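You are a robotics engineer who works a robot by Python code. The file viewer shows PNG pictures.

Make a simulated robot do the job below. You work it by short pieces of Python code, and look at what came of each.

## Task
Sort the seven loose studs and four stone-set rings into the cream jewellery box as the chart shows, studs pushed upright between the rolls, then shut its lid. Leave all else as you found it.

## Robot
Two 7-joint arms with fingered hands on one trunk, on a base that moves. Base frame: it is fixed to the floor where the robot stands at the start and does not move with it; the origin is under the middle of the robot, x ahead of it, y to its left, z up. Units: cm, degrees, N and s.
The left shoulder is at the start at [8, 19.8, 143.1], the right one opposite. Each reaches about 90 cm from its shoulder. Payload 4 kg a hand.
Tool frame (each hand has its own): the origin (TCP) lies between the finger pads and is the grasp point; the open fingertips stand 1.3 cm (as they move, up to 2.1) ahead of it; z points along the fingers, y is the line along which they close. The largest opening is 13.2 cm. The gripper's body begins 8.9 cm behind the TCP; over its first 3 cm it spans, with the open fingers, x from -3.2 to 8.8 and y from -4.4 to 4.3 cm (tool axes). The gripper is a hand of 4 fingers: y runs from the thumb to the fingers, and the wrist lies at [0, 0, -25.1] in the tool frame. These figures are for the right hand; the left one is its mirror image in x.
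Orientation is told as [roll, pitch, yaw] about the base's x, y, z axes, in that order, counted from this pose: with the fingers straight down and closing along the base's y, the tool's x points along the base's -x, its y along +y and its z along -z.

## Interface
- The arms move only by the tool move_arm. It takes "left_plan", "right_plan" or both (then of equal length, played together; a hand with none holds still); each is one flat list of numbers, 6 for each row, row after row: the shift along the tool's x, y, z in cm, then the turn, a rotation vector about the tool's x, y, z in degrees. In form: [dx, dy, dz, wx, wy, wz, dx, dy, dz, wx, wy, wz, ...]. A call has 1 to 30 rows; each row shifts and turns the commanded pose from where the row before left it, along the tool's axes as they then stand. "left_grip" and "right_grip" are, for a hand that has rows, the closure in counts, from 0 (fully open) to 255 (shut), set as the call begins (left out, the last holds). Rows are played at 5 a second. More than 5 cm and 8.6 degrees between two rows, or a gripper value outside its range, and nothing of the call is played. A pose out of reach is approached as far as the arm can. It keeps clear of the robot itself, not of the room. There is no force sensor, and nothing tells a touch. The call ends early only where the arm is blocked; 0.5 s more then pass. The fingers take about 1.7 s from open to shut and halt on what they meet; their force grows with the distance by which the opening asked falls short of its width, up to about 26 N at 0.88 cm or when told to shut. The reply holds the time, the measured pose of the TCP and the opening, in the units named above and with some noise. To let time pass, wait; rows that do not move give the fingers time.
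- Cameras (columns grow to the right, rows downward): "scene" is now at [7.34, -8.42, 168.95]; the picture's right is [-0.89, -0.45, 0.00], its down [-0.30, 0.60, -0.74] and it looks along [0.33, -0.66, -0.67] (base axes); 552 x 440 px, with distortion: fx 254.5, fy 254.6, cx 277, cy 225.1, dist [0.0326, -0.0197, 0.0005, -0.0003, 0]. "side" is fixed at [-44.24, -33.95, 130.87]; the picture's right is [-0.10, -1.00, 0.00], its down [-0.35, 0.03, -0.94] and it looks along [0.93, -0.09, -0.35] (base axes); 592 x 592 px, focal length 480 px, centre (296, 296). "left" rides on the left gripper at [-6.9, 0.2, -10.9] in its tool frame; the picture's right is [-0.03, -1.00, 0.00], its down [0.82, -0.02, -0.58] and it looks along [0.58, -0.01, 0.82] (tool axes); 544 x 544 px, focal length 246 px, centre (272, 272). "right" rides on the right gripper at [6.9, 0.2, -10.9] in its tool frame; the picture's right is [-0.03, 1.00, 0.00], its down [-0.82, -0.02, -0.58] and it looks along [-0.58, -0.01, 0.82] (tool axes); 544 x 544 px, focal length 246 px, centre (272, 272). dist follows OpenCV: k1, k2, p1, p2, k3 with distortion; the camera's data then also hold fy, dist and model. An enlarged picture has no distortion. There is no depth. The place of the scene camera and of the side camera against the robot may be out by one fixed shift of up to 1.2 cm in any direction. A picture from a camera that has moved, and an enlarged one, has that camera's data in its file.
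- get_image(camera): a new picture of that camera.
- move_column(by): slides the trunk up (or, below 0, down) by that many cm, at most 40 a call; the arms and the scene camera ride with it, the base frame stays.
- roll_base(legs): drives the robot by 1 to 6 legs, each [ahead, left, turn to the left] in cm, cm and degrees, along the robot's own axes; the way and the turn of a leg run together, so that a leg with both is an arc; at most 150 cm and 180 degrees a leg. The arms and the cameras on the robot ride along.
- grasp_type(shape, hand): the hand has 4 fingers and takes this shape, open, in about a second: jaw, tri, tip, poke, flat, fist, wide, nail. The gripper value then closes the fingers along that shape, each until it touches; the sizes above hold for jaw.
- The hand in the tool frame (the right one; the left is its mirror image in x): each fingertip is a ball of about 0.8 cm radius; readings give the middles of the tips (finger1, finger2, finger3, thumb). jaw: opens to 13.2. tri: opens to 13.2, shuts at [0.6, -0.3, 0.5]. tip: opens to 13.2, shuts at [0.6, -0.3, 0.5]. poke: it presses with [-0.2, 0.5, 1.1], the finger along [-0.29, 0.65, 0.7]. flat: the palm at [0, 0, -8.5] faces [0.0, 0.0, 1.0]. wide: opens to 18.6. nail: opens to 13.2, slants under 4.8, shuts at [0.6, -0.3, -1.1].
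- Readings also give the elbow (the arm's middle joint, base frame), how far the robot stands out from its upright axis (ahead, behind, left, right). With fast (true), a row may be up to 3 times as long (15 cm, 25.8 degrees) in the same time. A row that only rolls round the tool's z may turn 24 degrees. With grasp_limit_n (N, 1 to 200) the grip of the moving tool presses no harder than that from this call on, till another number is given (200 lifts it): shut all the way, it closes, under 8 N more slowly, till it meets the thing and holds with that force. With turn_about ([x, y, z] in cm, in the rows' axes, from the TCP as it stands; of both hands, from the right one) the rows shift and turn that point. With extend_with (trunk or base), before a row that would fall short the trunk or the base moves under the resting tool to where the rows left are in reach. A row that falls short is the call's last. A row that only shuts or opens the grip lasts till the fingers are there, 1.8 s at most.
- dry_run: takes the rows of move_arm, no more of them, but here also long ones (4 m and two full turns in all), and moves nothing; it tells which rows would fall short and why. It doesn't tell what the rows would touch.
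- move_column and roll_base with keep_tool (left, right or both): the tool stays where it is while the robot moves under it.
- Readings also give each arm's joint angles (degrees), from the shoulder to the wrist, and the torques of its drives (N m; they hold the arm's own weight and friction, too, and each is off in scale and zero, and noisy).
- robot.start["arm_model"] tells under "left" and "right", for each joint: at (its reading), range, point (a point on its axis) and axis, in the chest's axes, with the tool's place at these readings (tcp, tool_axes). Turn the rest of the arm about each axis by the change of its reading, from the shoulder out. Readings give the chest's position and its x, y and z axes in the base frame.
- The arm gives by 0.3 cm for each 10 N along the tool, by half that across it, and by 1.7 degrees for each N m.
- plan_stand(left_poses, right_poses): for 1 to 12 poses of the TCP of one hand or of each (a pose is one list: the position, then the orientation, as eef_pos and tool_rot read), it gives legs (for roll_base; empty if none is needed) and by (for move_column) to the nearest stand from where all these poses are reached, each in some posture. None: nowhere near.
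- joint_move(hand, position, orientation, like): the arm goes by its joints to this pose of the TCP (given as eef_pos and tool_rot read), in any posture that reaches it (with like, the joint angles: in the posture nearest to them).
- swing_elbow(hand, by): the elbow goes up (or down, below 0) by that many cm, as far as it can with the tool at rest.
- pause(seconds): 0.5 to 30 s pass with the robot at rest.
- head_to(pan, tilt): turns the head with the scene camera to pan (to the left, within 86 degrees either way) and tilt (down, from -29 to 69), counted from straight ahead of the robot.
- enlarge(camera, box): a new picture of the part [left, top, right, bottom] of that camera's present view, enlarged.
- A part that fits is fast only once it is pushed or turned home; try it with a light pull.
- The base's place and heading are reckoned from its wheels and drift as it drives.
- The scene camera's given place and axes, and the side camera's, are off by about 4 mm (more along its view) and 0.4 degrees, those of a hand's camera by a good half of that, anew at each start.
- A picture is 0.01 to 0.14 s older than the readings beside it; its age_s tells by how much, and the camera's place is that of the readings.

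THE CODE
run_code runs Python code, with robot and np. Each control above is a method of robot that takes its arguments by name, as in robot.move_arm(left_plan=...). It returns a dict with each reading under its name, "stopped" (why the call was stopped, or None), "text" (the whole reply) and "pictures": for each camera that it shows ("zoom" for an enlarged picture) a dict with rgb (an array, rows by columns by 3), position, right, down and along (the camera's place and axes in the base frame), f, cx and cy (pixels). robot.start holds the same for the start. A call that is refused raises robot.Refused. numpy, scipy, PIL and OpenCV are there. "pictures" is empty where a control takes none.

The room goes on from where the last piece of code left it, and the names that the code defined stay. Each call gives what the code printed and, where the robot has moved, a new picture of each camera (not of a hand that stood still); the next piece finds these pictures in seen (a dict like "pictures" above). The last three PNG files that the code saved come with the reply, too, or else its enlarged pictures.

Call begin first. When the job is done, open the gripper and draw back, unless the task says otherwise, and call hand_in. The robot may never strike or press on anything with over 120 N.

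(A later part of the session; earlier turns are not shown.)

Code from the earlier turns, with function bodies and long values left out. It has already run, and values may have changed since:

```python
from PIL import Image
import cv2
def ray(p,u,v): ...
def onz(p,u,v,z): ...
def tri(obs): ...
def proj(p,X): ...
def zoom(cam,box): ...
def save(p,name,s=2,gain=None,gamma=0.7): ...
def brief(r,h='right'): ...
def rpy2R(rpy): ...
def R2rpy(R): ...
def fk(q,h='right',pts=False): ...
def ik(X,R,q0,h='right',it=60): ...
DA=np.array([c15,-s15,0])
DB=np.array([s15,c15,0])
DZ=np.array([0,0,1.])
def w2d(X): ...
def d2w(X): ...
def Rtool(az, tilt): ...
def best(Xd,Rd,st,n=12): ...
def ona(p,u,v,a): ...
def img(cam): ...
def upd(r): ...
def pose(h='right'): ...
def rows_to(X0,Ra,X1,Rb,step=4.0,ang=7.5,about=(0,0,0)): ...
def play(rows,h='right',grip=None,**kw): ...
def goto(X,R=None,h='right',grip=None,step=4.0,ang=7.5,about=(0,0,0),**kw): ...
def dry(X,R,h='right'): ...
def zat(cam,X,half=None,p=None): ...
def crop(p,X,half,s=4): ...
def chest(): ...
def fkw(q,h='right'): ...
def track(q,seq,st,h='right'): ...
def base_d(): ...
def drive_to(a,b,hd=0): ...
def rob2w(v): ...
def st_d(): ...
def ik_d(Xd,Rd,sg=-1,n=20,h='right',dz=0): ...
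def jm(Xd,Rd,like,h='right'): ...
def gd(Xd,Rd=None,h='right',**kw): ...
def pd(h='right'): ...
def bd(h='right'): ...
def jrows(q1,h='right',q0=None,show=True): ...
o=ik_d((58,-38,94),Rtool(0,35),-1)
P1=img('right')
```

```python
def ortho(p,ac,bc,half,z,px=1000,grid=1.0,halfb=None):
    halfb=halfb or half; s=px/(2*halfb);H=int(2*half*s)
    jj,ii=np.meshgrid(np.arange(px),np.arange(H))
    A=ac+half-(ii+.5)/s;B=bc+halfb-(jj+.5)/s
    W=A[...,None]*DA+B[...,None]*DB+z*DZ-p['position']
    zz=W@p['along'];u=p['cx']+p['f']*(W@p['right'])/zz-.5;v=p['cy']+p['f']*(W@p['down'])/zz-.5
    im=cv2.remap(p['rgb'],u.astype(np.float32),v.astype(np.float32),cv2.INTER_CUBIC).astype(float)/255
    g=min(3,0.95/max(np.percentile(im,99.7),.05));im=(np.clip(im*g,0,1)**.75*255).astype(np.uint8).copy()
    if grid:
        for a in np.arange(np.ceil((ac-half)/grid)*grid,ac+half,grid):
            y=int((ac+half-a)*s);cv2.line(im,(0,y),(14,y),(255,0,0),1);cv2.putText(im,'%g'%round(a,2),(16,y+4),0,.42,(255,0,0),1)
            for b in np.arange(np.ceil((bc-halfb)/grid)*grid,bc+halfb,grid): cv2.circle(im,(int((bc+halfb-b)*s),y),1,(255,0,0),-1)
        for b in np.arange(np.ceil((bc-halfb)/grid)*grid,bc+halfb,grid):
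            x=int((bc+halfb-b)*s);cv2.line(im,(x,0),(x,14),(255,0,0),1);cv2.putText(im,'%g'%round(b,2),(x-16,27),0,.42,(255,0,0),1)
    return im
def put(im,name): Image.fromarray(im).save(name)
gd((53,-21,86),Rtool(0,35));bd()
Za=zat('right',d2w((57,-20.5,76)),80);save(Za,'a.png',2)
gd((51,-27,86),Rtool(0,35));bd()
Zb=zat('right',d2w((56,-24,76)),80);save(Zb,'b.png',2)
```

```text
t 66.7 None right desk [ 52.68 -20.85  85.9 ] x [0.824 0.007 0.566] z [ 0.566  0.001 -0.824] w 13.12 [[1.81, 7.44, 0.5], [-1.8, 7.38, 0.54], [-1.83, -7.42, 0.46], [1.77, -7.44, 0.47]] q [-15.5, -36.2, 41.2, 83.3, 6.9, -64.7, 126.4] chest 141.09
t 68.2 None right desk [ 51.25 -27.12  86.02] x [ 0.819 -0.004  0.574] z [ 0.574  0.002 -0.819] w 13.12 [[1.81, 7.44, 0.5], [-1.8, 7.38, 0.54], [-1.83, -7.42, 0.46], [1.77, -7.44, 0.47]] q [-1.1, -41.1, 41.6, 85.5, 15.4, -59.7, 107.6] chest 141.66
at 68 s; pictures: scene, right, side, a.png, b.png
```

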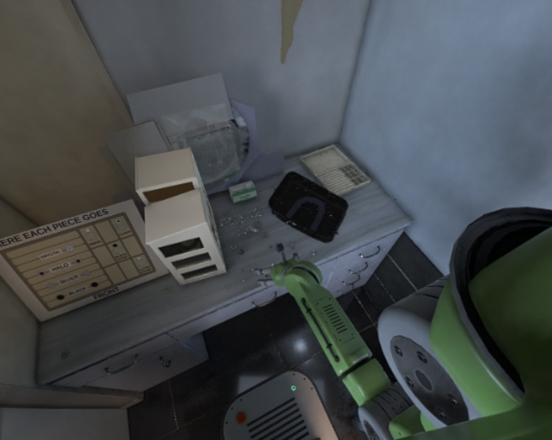

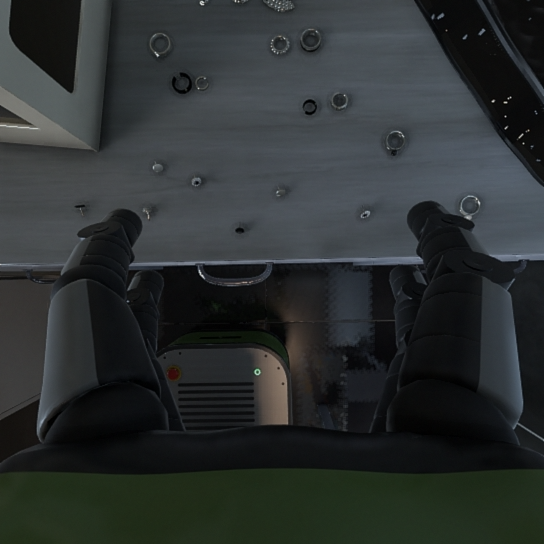

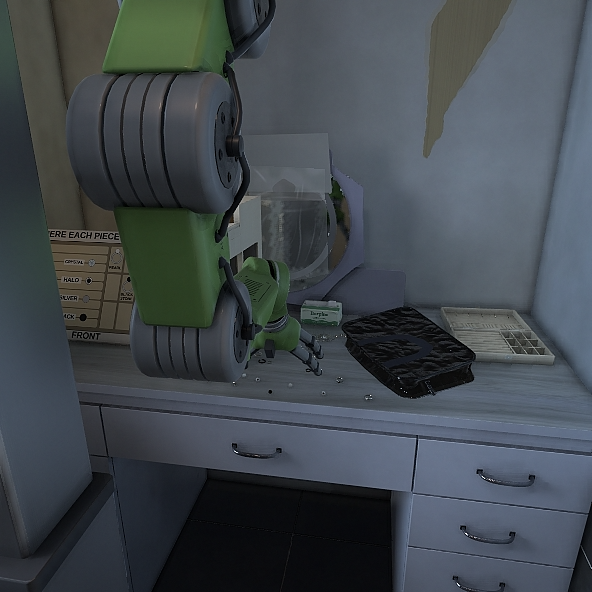

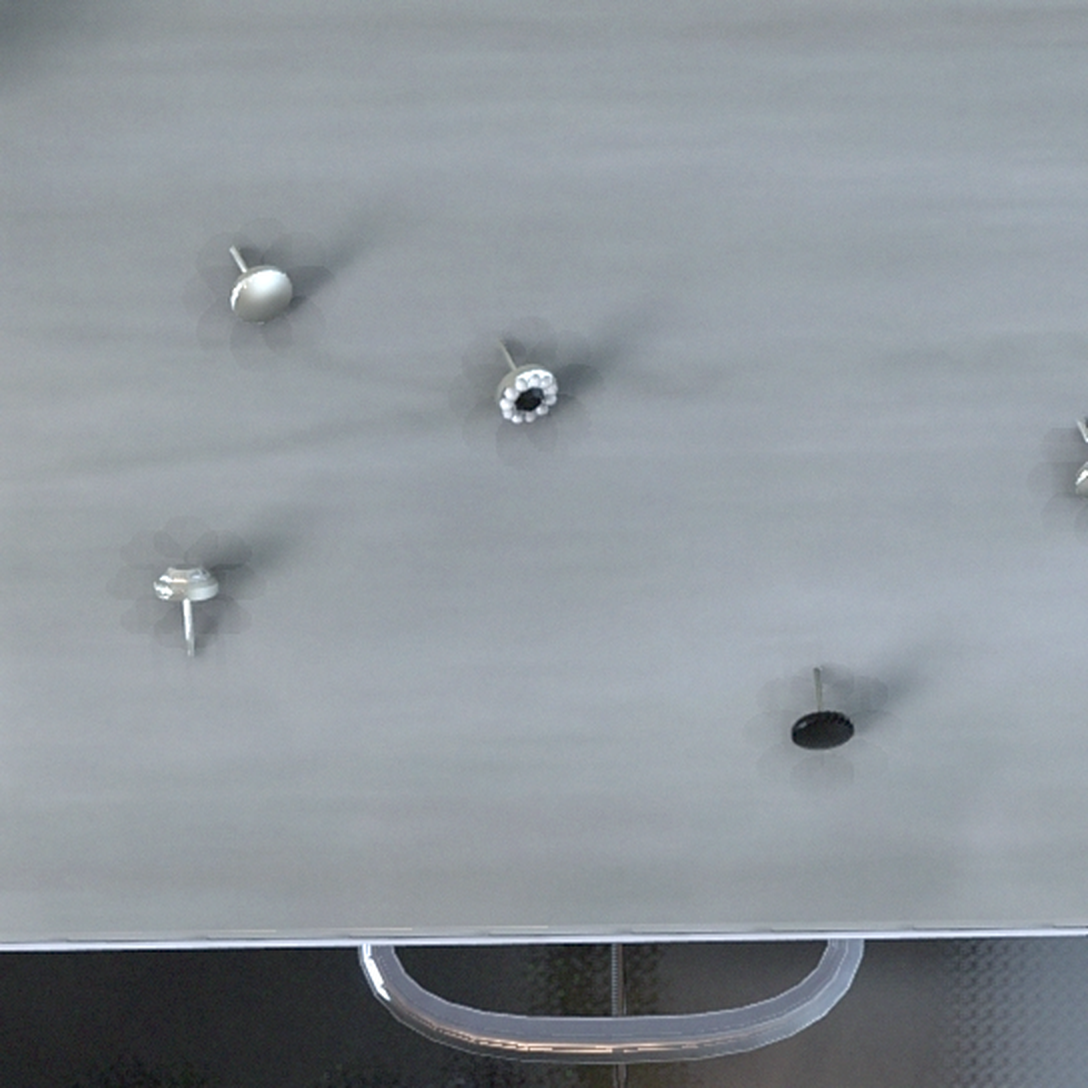

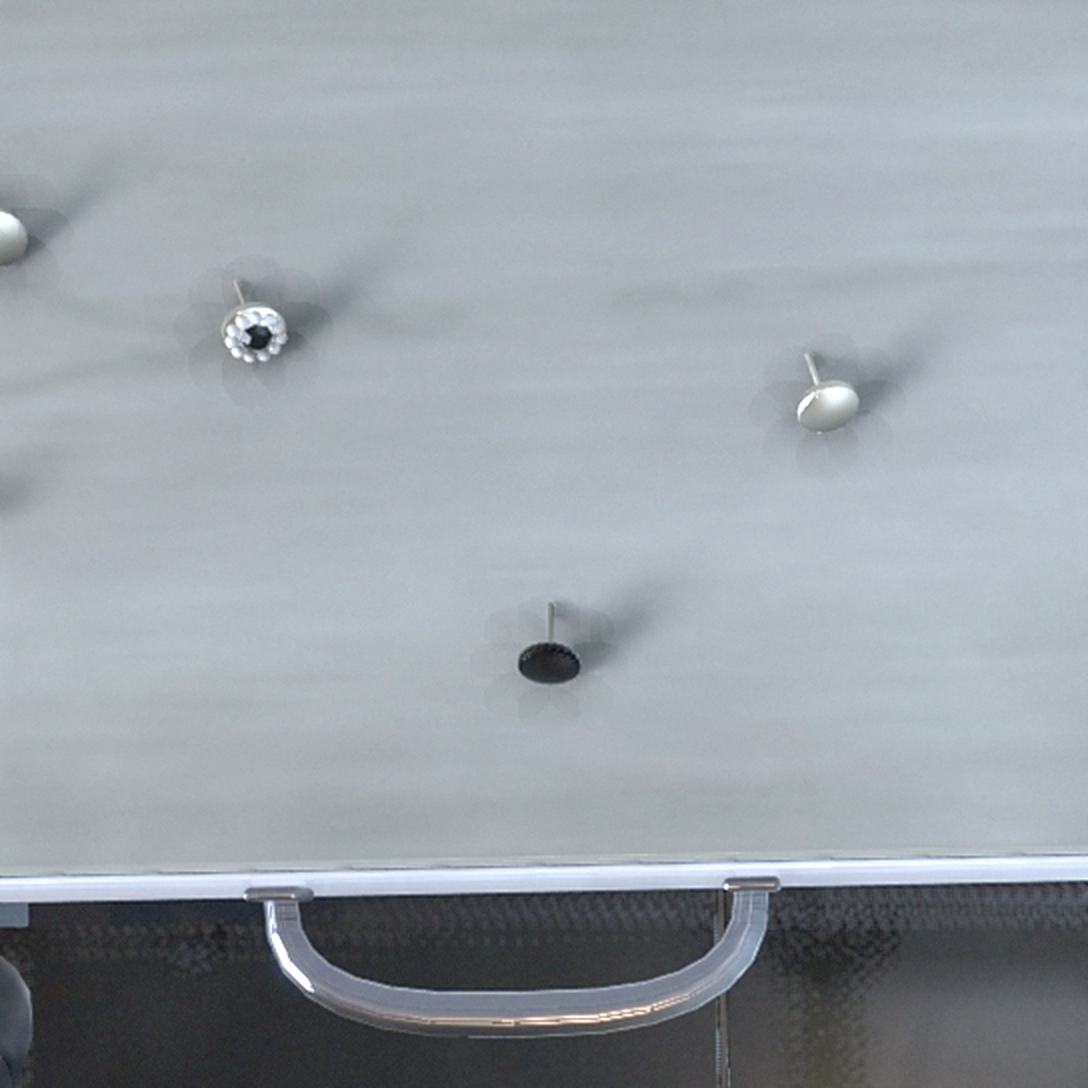

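```python
def T2(pa,a,pb,b,s=2):
    X,e=tri([(pa,a[0]/s,a[1]/s),(pb,b[0]/s,b[1]/s)]);return w2d(X).round(2),e
print('black head',T2(Za,(823,731),Zb,(549,664)),'tip',T2(Za,(818,668),Zb,(552,603)))
print('halo',T2(Za,(529,399),Zb,(257,337)),'tip',T2(Za,(502,341),Zb,(237,280)))
print(Za['f'],w2d(Za['position']),w2d(Zb['position']))
zt=75.2
for n,uv in {'bl':(791,732),'br':(855,729),'cl':(154,588),'cr':(219,585),'ctop':(186,566),'cbot':(187,601)}.items(): print(n,w2d(onz(Za,uv[0]/2,uv[1]/2,zt+.42)).round(2))
print('ctip',w2d(onz(Za,191/2,655/2,zt+.05)))
Zc=zat('right',d2w((53.7,-24.5,75.6)),20);save(Zc,'a.png',1.5)
Zd=zat('right',d2w((55.7,-16,75.6)),20);save(Zd,'b.png',1.5)
```

```text
black head (array([ 54.29, -24.15,  76.46]), [0.04, 0.04]) tip (array([ 55.18, -24.15,  76.06]), [0.04, 0.04])
halo (array([ 58.77, -20.3 ,  76.47]), [0.04, 0.04]) tip (array([ 59.66, -19.94,  76.15]), [0.03, 0.03])
837.0 [ 52.28305422 -21.02454379  98.87      ] [ 50.52385826 -27.47981525  98.91      ]
bl [ 54.4  -23.84  75.62]
br [ 54.43 -24.73  75.62]
cl [ 56.54 -15.03  75.62]
cr [ 56.57 -15.94  75.62]
ctop [ 56.84 -15.48  75.62]
cbot [ 56.36 -15.49  75.62]
ctip [ 55.65866959 -15.44036354  75.25      ]
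at 68 s; pictures: a.png, b.png
```

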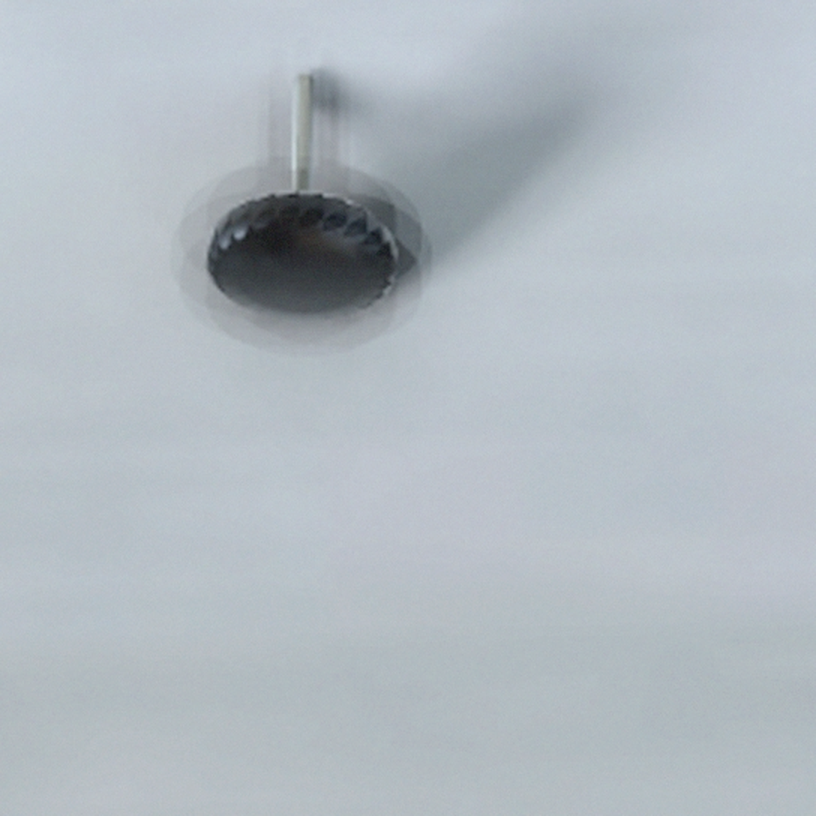

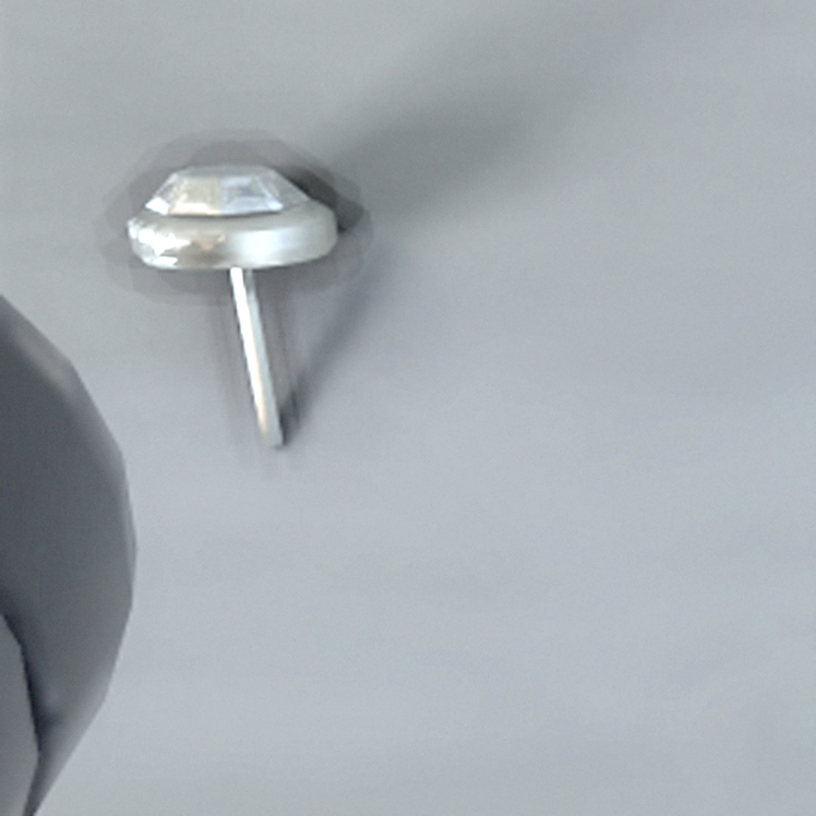

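```python
ZT=76.0
gd((56,-30,96),Rtool(0,25));bd()
drive_to(24,-16);
drive_to(34,-22);bd();bd('left')
upd(robot.head_to(pan=-35,tilt=55))
P2=img('right');save(P2,'a.png',2)
```

```text
t 70.0 None right desk [ 56.03 -30.15  96.04] x [0.905 0.002 0.426] z [ 0.426 -0.004 -0.905] w 13.12 [[1.81, 7.44, 0.5], [-1.8, 7.38, 0.54], [-1.83, -7.42, 0.46], [1.77, -7.44, 0.47]] q [4.3, -33.5, 58.5, 79.5, 30.2, -94.9, 114.5] chest 142.31
base [ 24.49 -16.1 ] 0.3 None
base [ 34.   -21.87] 0.5 None
t 74.0 None right desk [ 84.76 -44.14  95.84] x [0.906 0.006 0.423] z [ 0.423 -0.001 -0.906] w 13.12 [[1.81, 7.44, 0.5], [-1.8, 7.38, 0.54], [-1.83, -7.42, 0.46], [1.77, -7.44, 0.47]] q [4.2, -33.5, 58.5, 79.5, 30.1, -95.0, 114.6] chest 142.4
t 74.0 None left desk [ 49.18  20.77 100.43] x [ 0.427 -0.904 -0.002] z [ 0.001  0.002 -1.   ] w 13.17 [[-1.81, 7.44, 0.55], [1.86, 7.38, 0.5], [1.78, -7.39, 0.53], [-1.81, -7.4, 0.57]] q [73.5, -50.3, 65.4, 98.8, 117.7, 150.9, -111.1] chest 142.4
at 75 s; pictures: scene, right, left, side, a.png
```

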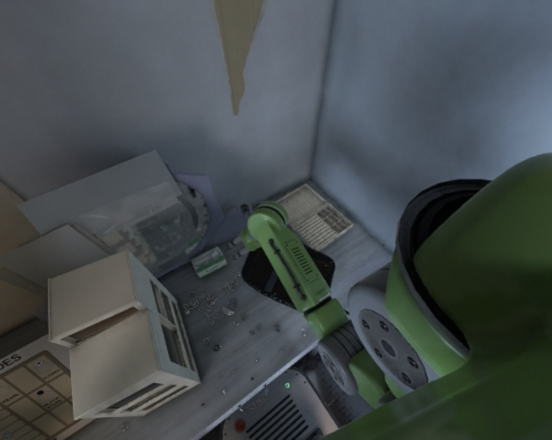

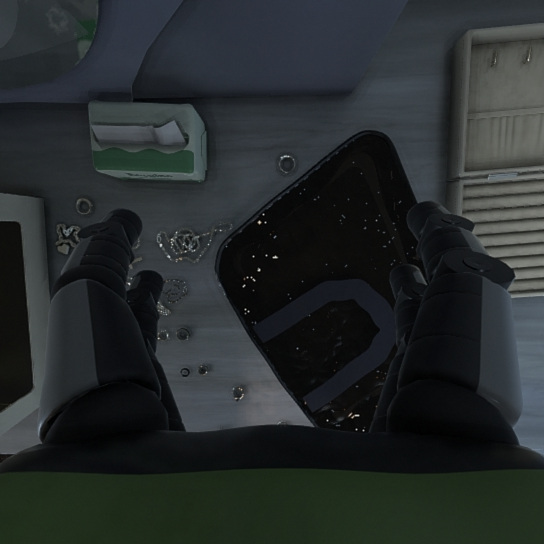

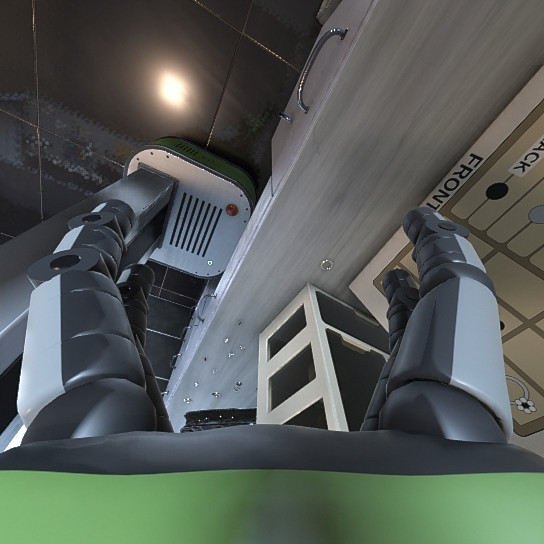

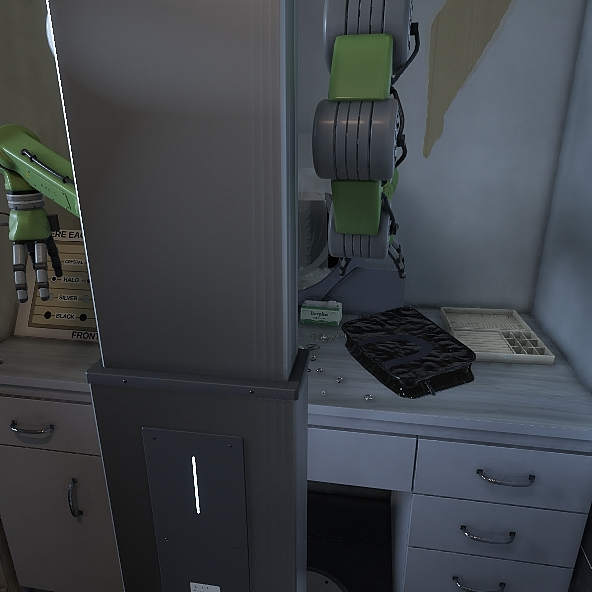

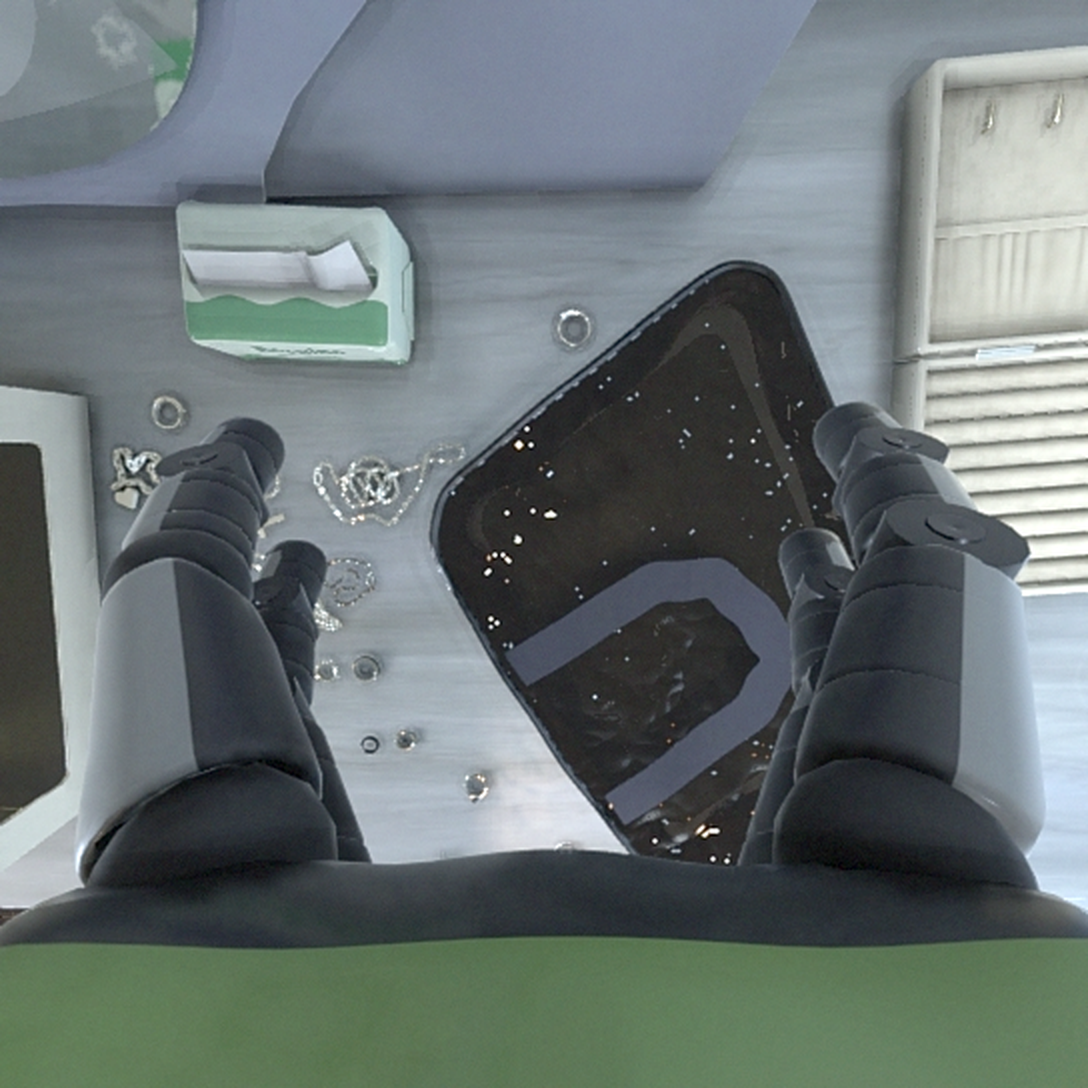

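```python
z1=zoom('right',[262,140,312,190]);z2=zoom('right',[60,182,110,232]);z3=zoom('left',[302,240,352,290])
gd((76,-33,92),Rtool(0,30))
z4=zat('right',d2w((70,-29,76)),35);z5=zat('right',d2w((65,-31.5,76)),35);z6=zat('right',d2w((83.5,-19,76)),35)
save(np.vstack([np.hstack([z['rgb'] for z in (z1,z2,z3)]),np.hstack([z['rgb'] for z in (z4,z5,z6)])]),'a.png',1)
gd((80,-72,93),Rtool(0,30));bd()
P3=img('right');save(P3,'b.png',2)
```

```text
STOPPED stopped in row 4 (right hand): the arm was blocked (arm near the robot's body); the commanded pose is now the measured one
t 78.8 stopped in row 4 (right hand): the arm was blocked (arm near the robot's body); the commanded pose is now the measured one right desk [ 76.81 -42.12  92.03] x [ 0.869 -0.002  0.495] z [ 0.495  0.006 -0.869] w 13.12 [[1.81, 7.44, 0.5], [-1.8, 7.38, 0.54], [-1.83, -7.42, 0.46], [1.77, -7.44, 0.47]] q [1.2, -47.8, 48.6, 97.1, 23.8, -80.6, 112.0] chest 141.24
at 79 s; pictures: scene, right, side, a.png, b.png
```

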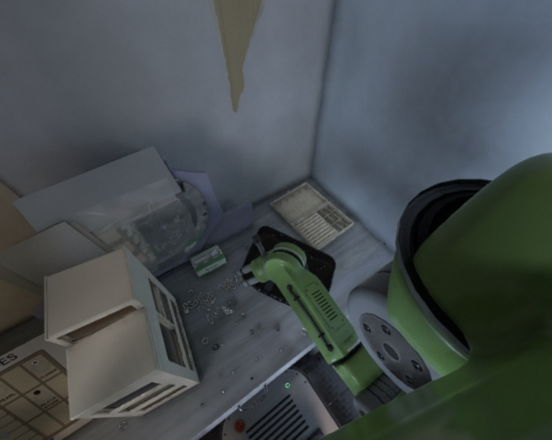

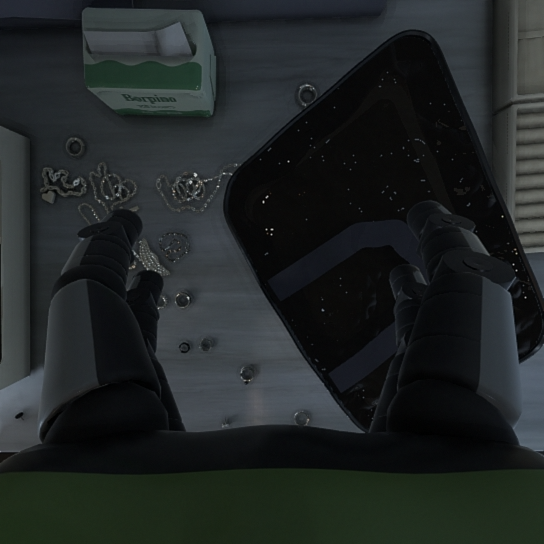

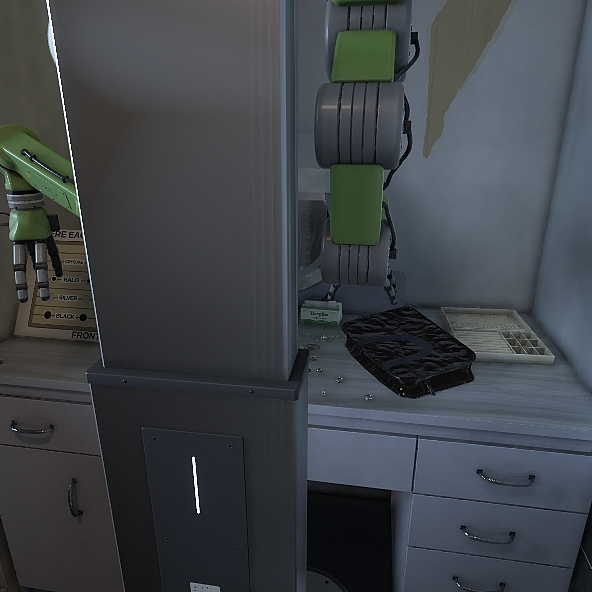

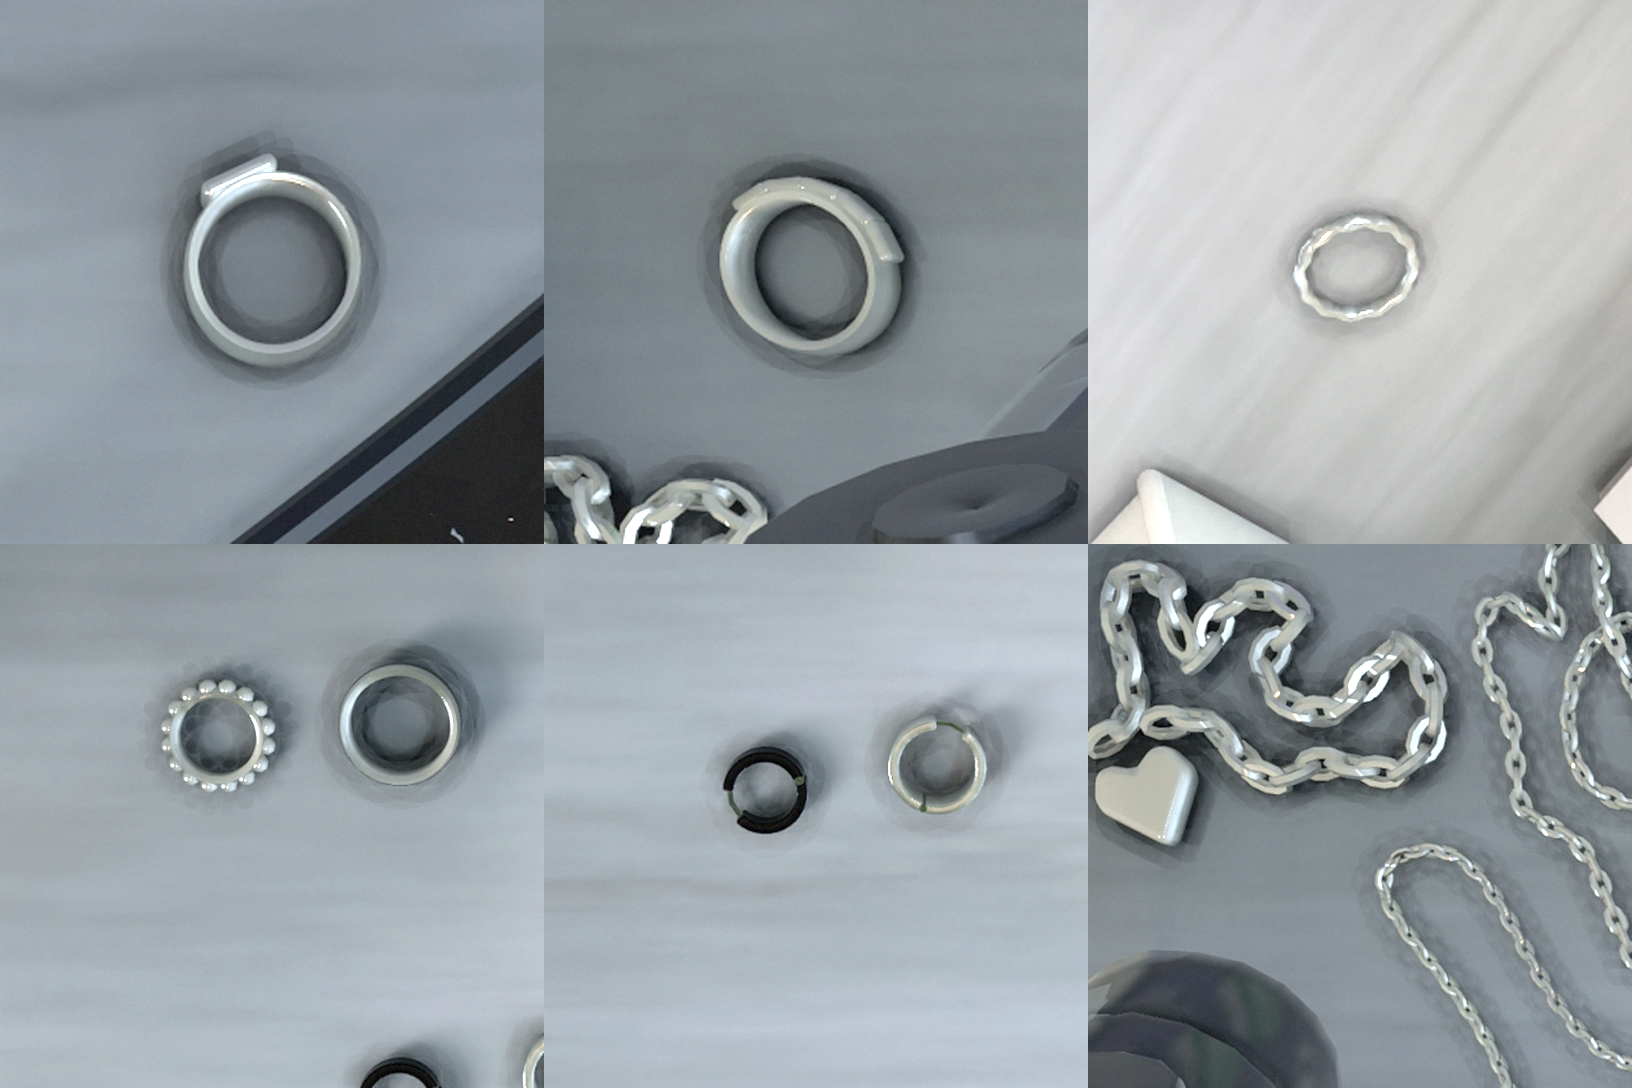

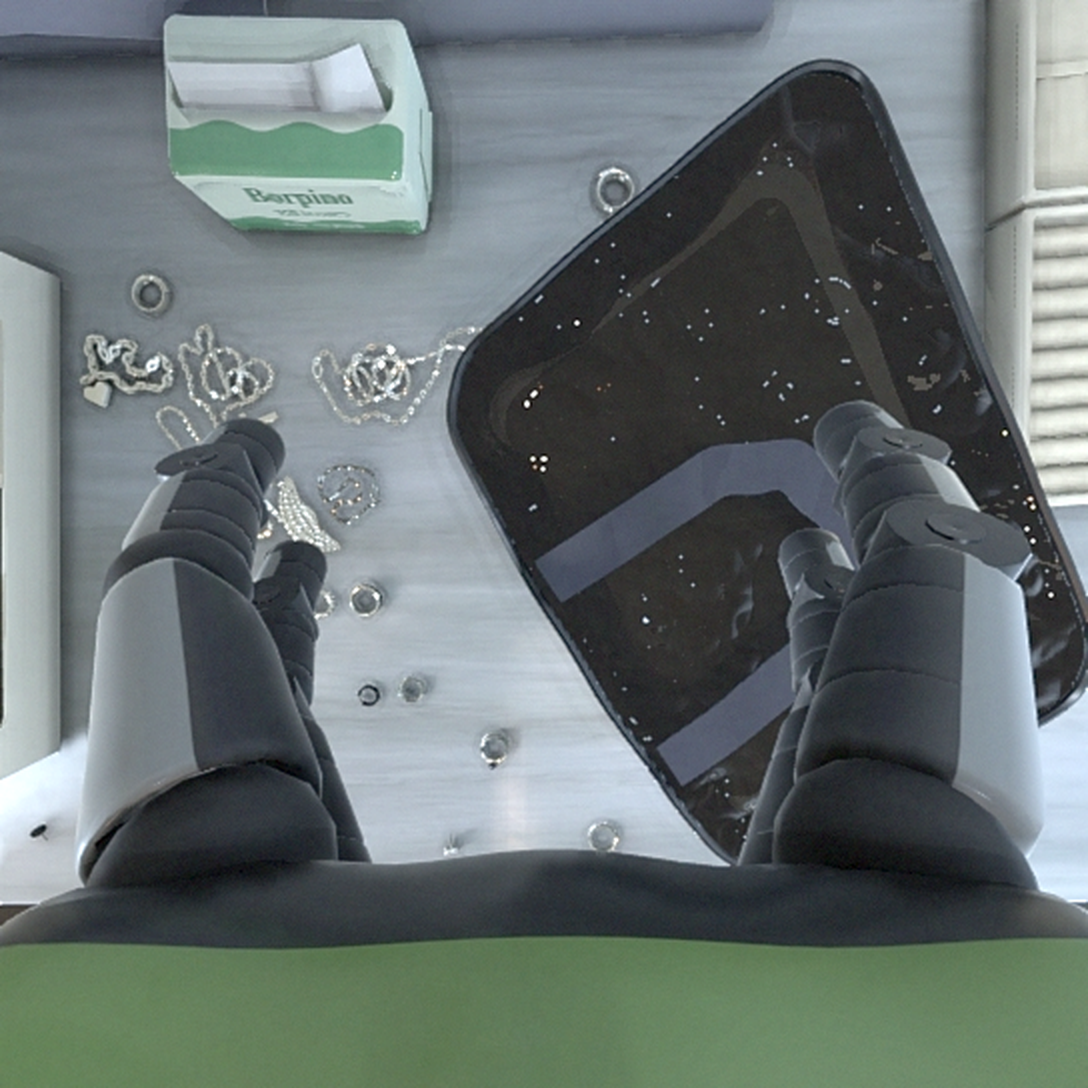

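```python
gd((84,-45,93),Rtool(0,27));bd()
gd((82,-66,93),Rtool(0,27));bd()
P3=img('right');save(P3,'b.png',2)
```

```text
t 79.8 None right desk [ 83.97 -44.74  93.08] x [0.89  0.005 0.456] z [ 0.456  0.001 -0.89 ] w 13.12 [[1.81, 7.44, 0.5], [-1.8, 7.38, 0.54], [-1.83, -7.42, 0.46], [1.77, -7.44, 0.47]] q [6.0, -33.2, 52.7, 81.5, 28.4, -88.0, 109.9] chest 141.91
t 82.2 None right desk [ 81.96 -66.26  92.94] x [ 0.891 -0.003  0.454] z [ 0.454  0.    -0.891] w 13.12 [[1.81, 7.44, 0.5], [-1.8, 7.38, 0.54], [-1.83, -7.42, 0.46], [1.77, -7.44, 0.47]] q [41.4, -19.1, 51.3, 66.6, 45.7, -93.5, 76.8] chest 142.35
at 82 s; pictures: scene, right, side, b.png
```

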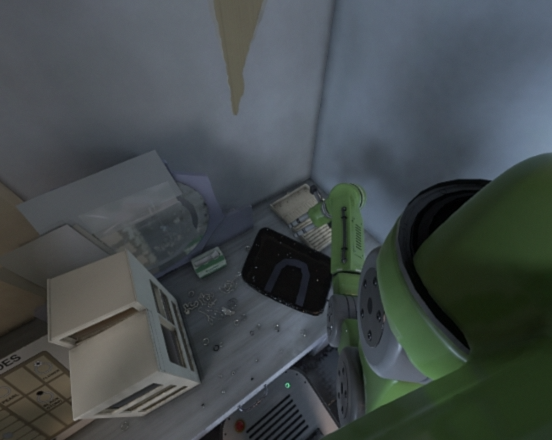

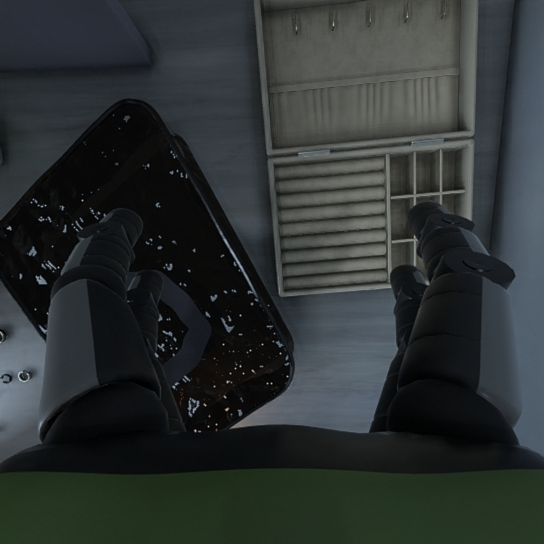

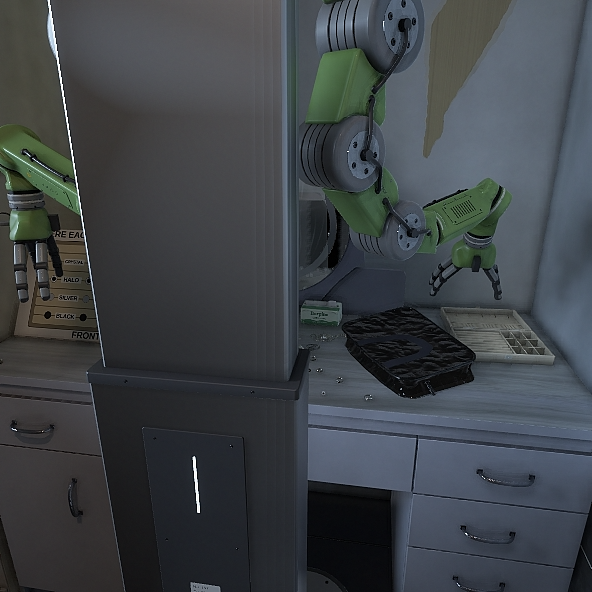

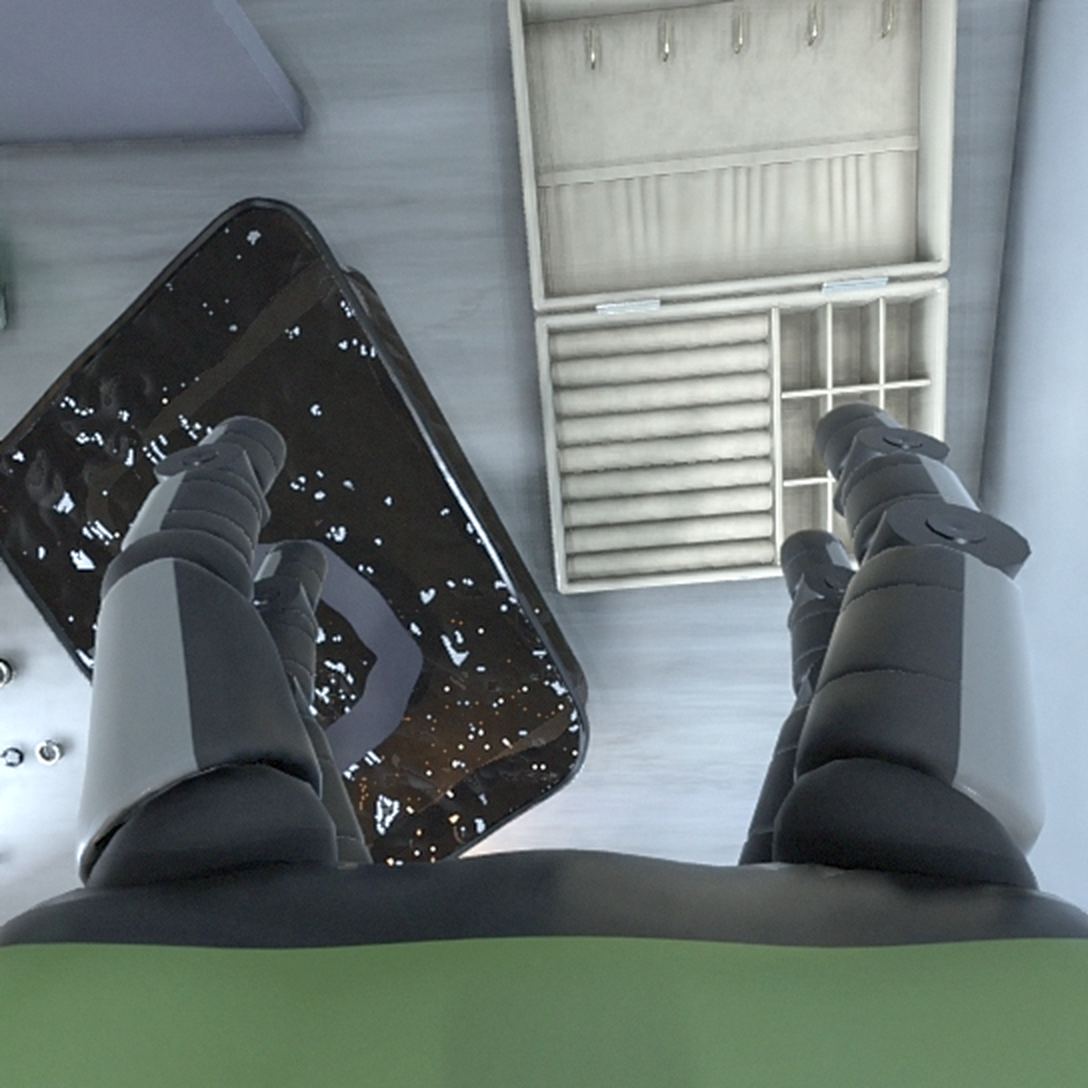

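```python
Ba=zoom('right',[255,110,485,340]);Ba2=zoom('right',[245,0,485,200])
gd((79,-76,88),Rtool(0,27));bd()
Bb=zoom('right',[130,0,430,300]);
save(Ba,'a.png',2);save(Bb,'b.png',2)
upd(robot.head_to(pan=35,tilt=58))
```

```text
t 83.4 None right desk [ 78.85 -75.86  88.28] x [ 0.891 -0.     0.454] z [ 0.454  0.003 -0.891] w 13.12 [[1.81, 7.44, 0.5], [-1.8, 7.38, 0.54], [-1.83, -7.42, 0.46], [1.77, -7.44, 0.47]] q [54.0, -4.5, 42.0, 51.6, 48.0, -87.6, 58.6] chest 142.68
at 85 s; pictures: scene, right, side, a.png, b.png
```

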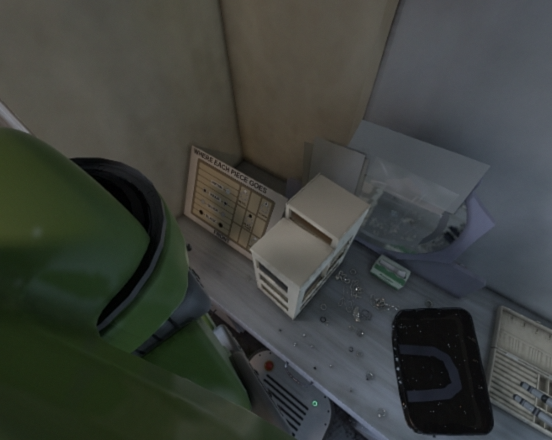

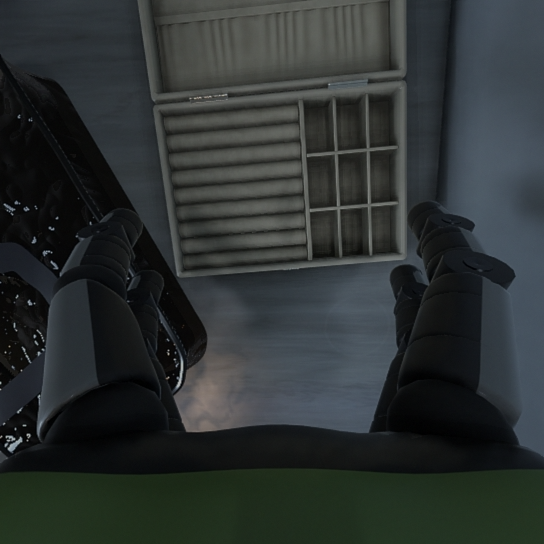

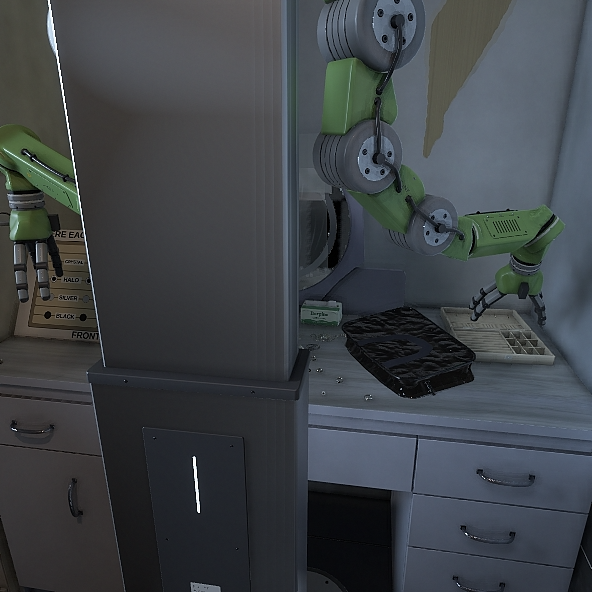

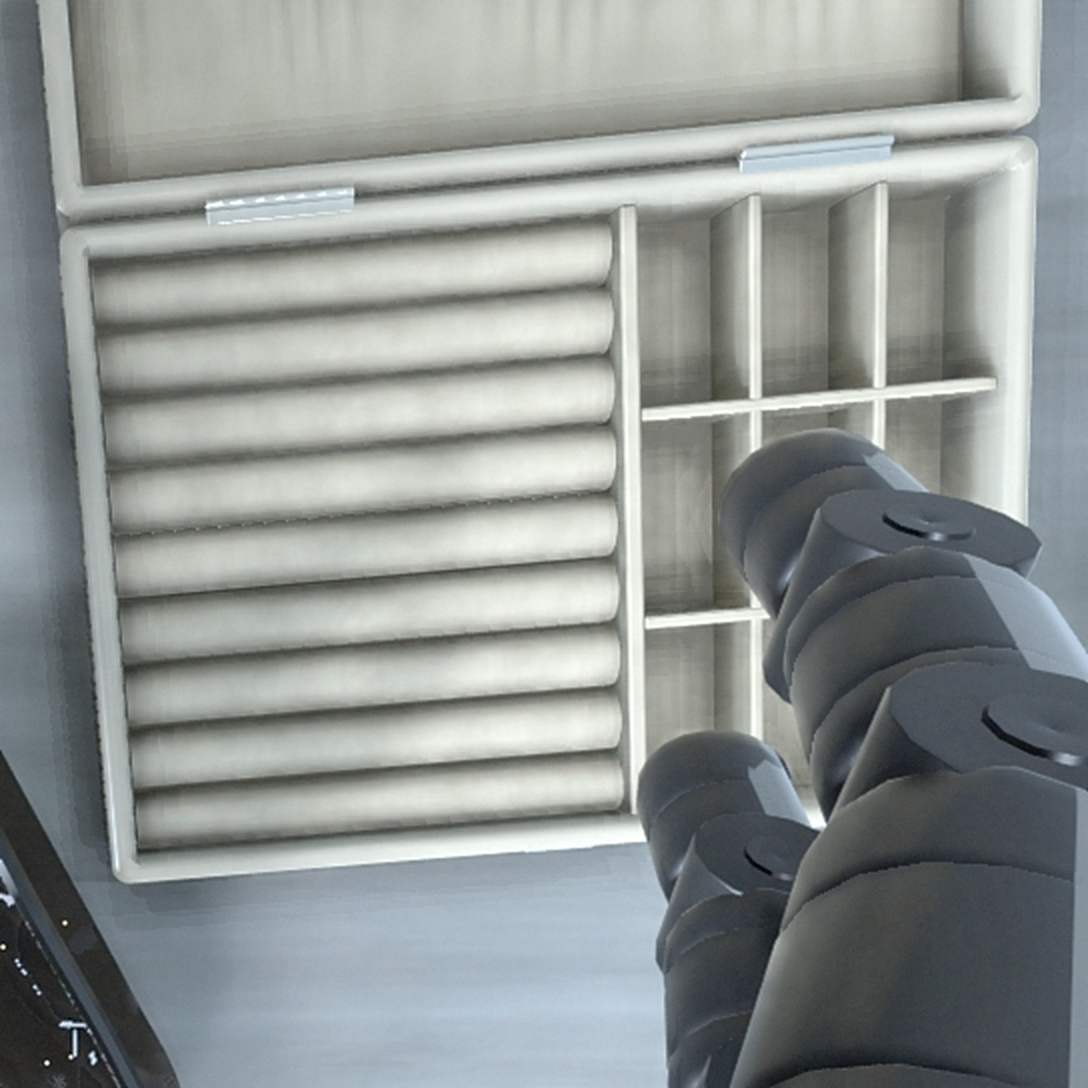

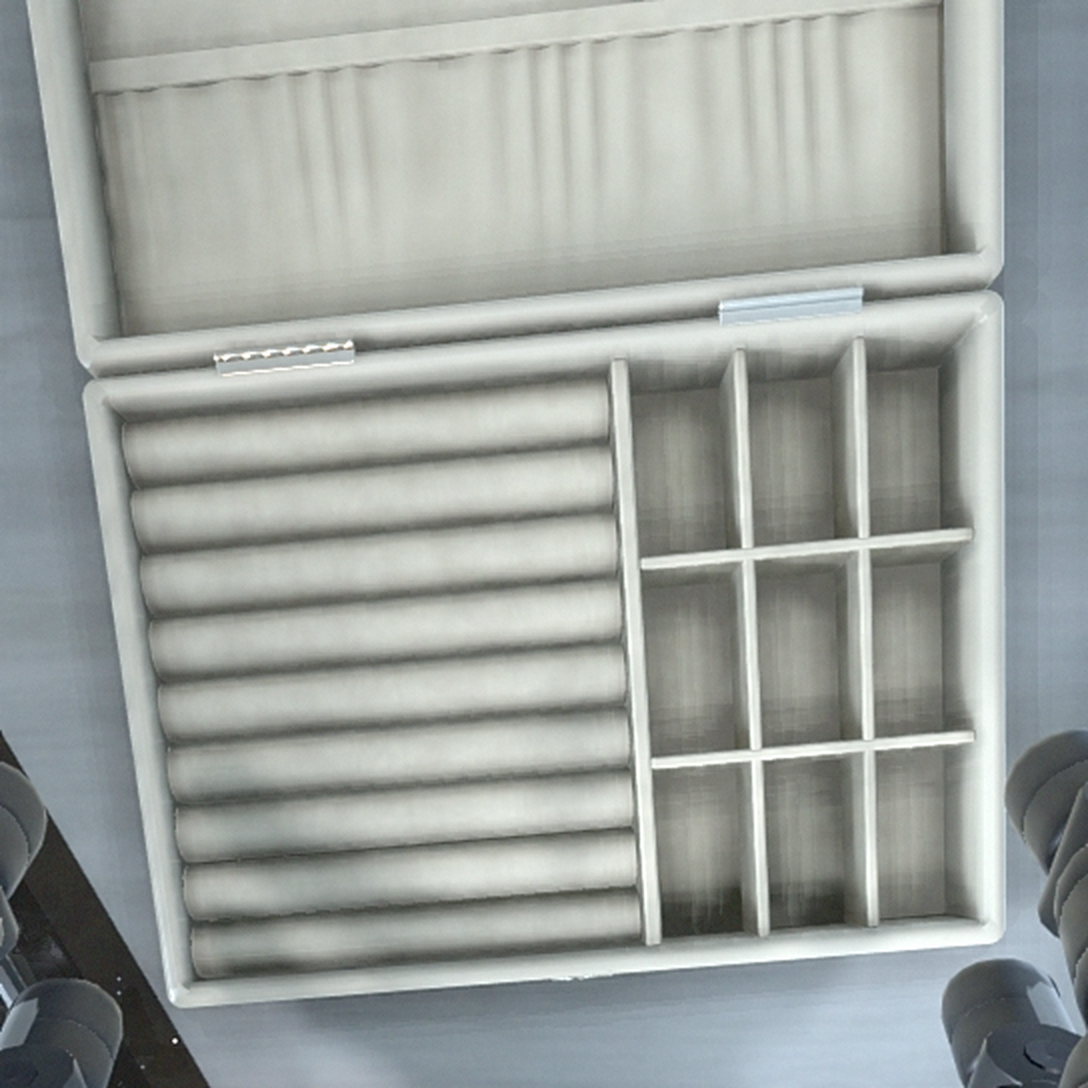

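```python
for n,a,b in [('cross1',(755,405),(747,554)),('cross2',(880,395),(863,542)),('cross3',(756,614),(755,754)),('divtop',(627,206),(619,360)),('hingeL_l',(207,211),(215,362)),('hingeL_r',(354,197),(354,349)),('hingeR_l',(741,157),(720,309)),('hingeR_r',(892,144),(862,296)),('FL',(124,876),(178,998)),('BL',(72,238),(95,390)),('BR',(1024,148),(990,303)),
   ('slot1L',(99,328),(133,488)),('slot4L',(114,535),(158,682)),('slot4R',(610,492),(618,643)),('slot1R',(608,286),(606,445)),('floorBR',(945,199),(938,368)),('floor2',(709,221),(722,387))]:
    print(n,*T2(Ba,a,Bb,b))
C=img('scene')
zs_=[zat('scene',d2w(X),23,C) for X in [(70.6,-17.5,76),(61,-38.6,76),(55.5,-45,76)]]
save(np.hstack([z['rgb'] for z in zs_]),'a.png',1)
z=zoom('scene',[170,110,400,330]);save(z,'b.png',2)
```

```text
cross1 [ 86.89 -81.38  78.54] [0.02, 0.02]
cross2 [ 87.01 -84.02  78.74] [0.0, 0.0]
cross3 [ 82.26 -81.62  78.63] [0.0, 0.0]
divtop [ 91.21 -78.4   78.48] [0.02, 0.02]
hingeL_l [ 91.29 -69.15  78.82] [0.04, 0.04]
hingeL_r [ 91.48 -72.35  78.8 ] [0.04, 0.04]
hingeR_l [ 92.02 -80.63  78.84] [0.03, 0.03]
hingeR_r [ 92.14 -83.77  78.92] [0.03, 0.03]
FL [ 76.5  -67.04  78.58] [0.04, 0.04]
BL [ 90.93 -66.2   78.5 ] [0.03, 0.03]
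BR [ 92.04 -86.72  78.71] [0.04, 0.04]
slot1L [ 89.04 -66.72  78.  ] [0.1, 0.1]
slot4L [ 84.45 -66.98  78.07] [0.04, 0.04]
slot4R [ 85.08 -78.38  78.14] [0.05, 0.05]
slot1R [ 89.57 -78.13  78.2 ] [0.07, 0.07]
floorBR [ 91.61 -86.41  76.85] [0.03, 0.03]
floor2 [ 91.39 -81.13  76.67] [0.01, 0.01]
at 85 s; pictures: a.png, b.png
```

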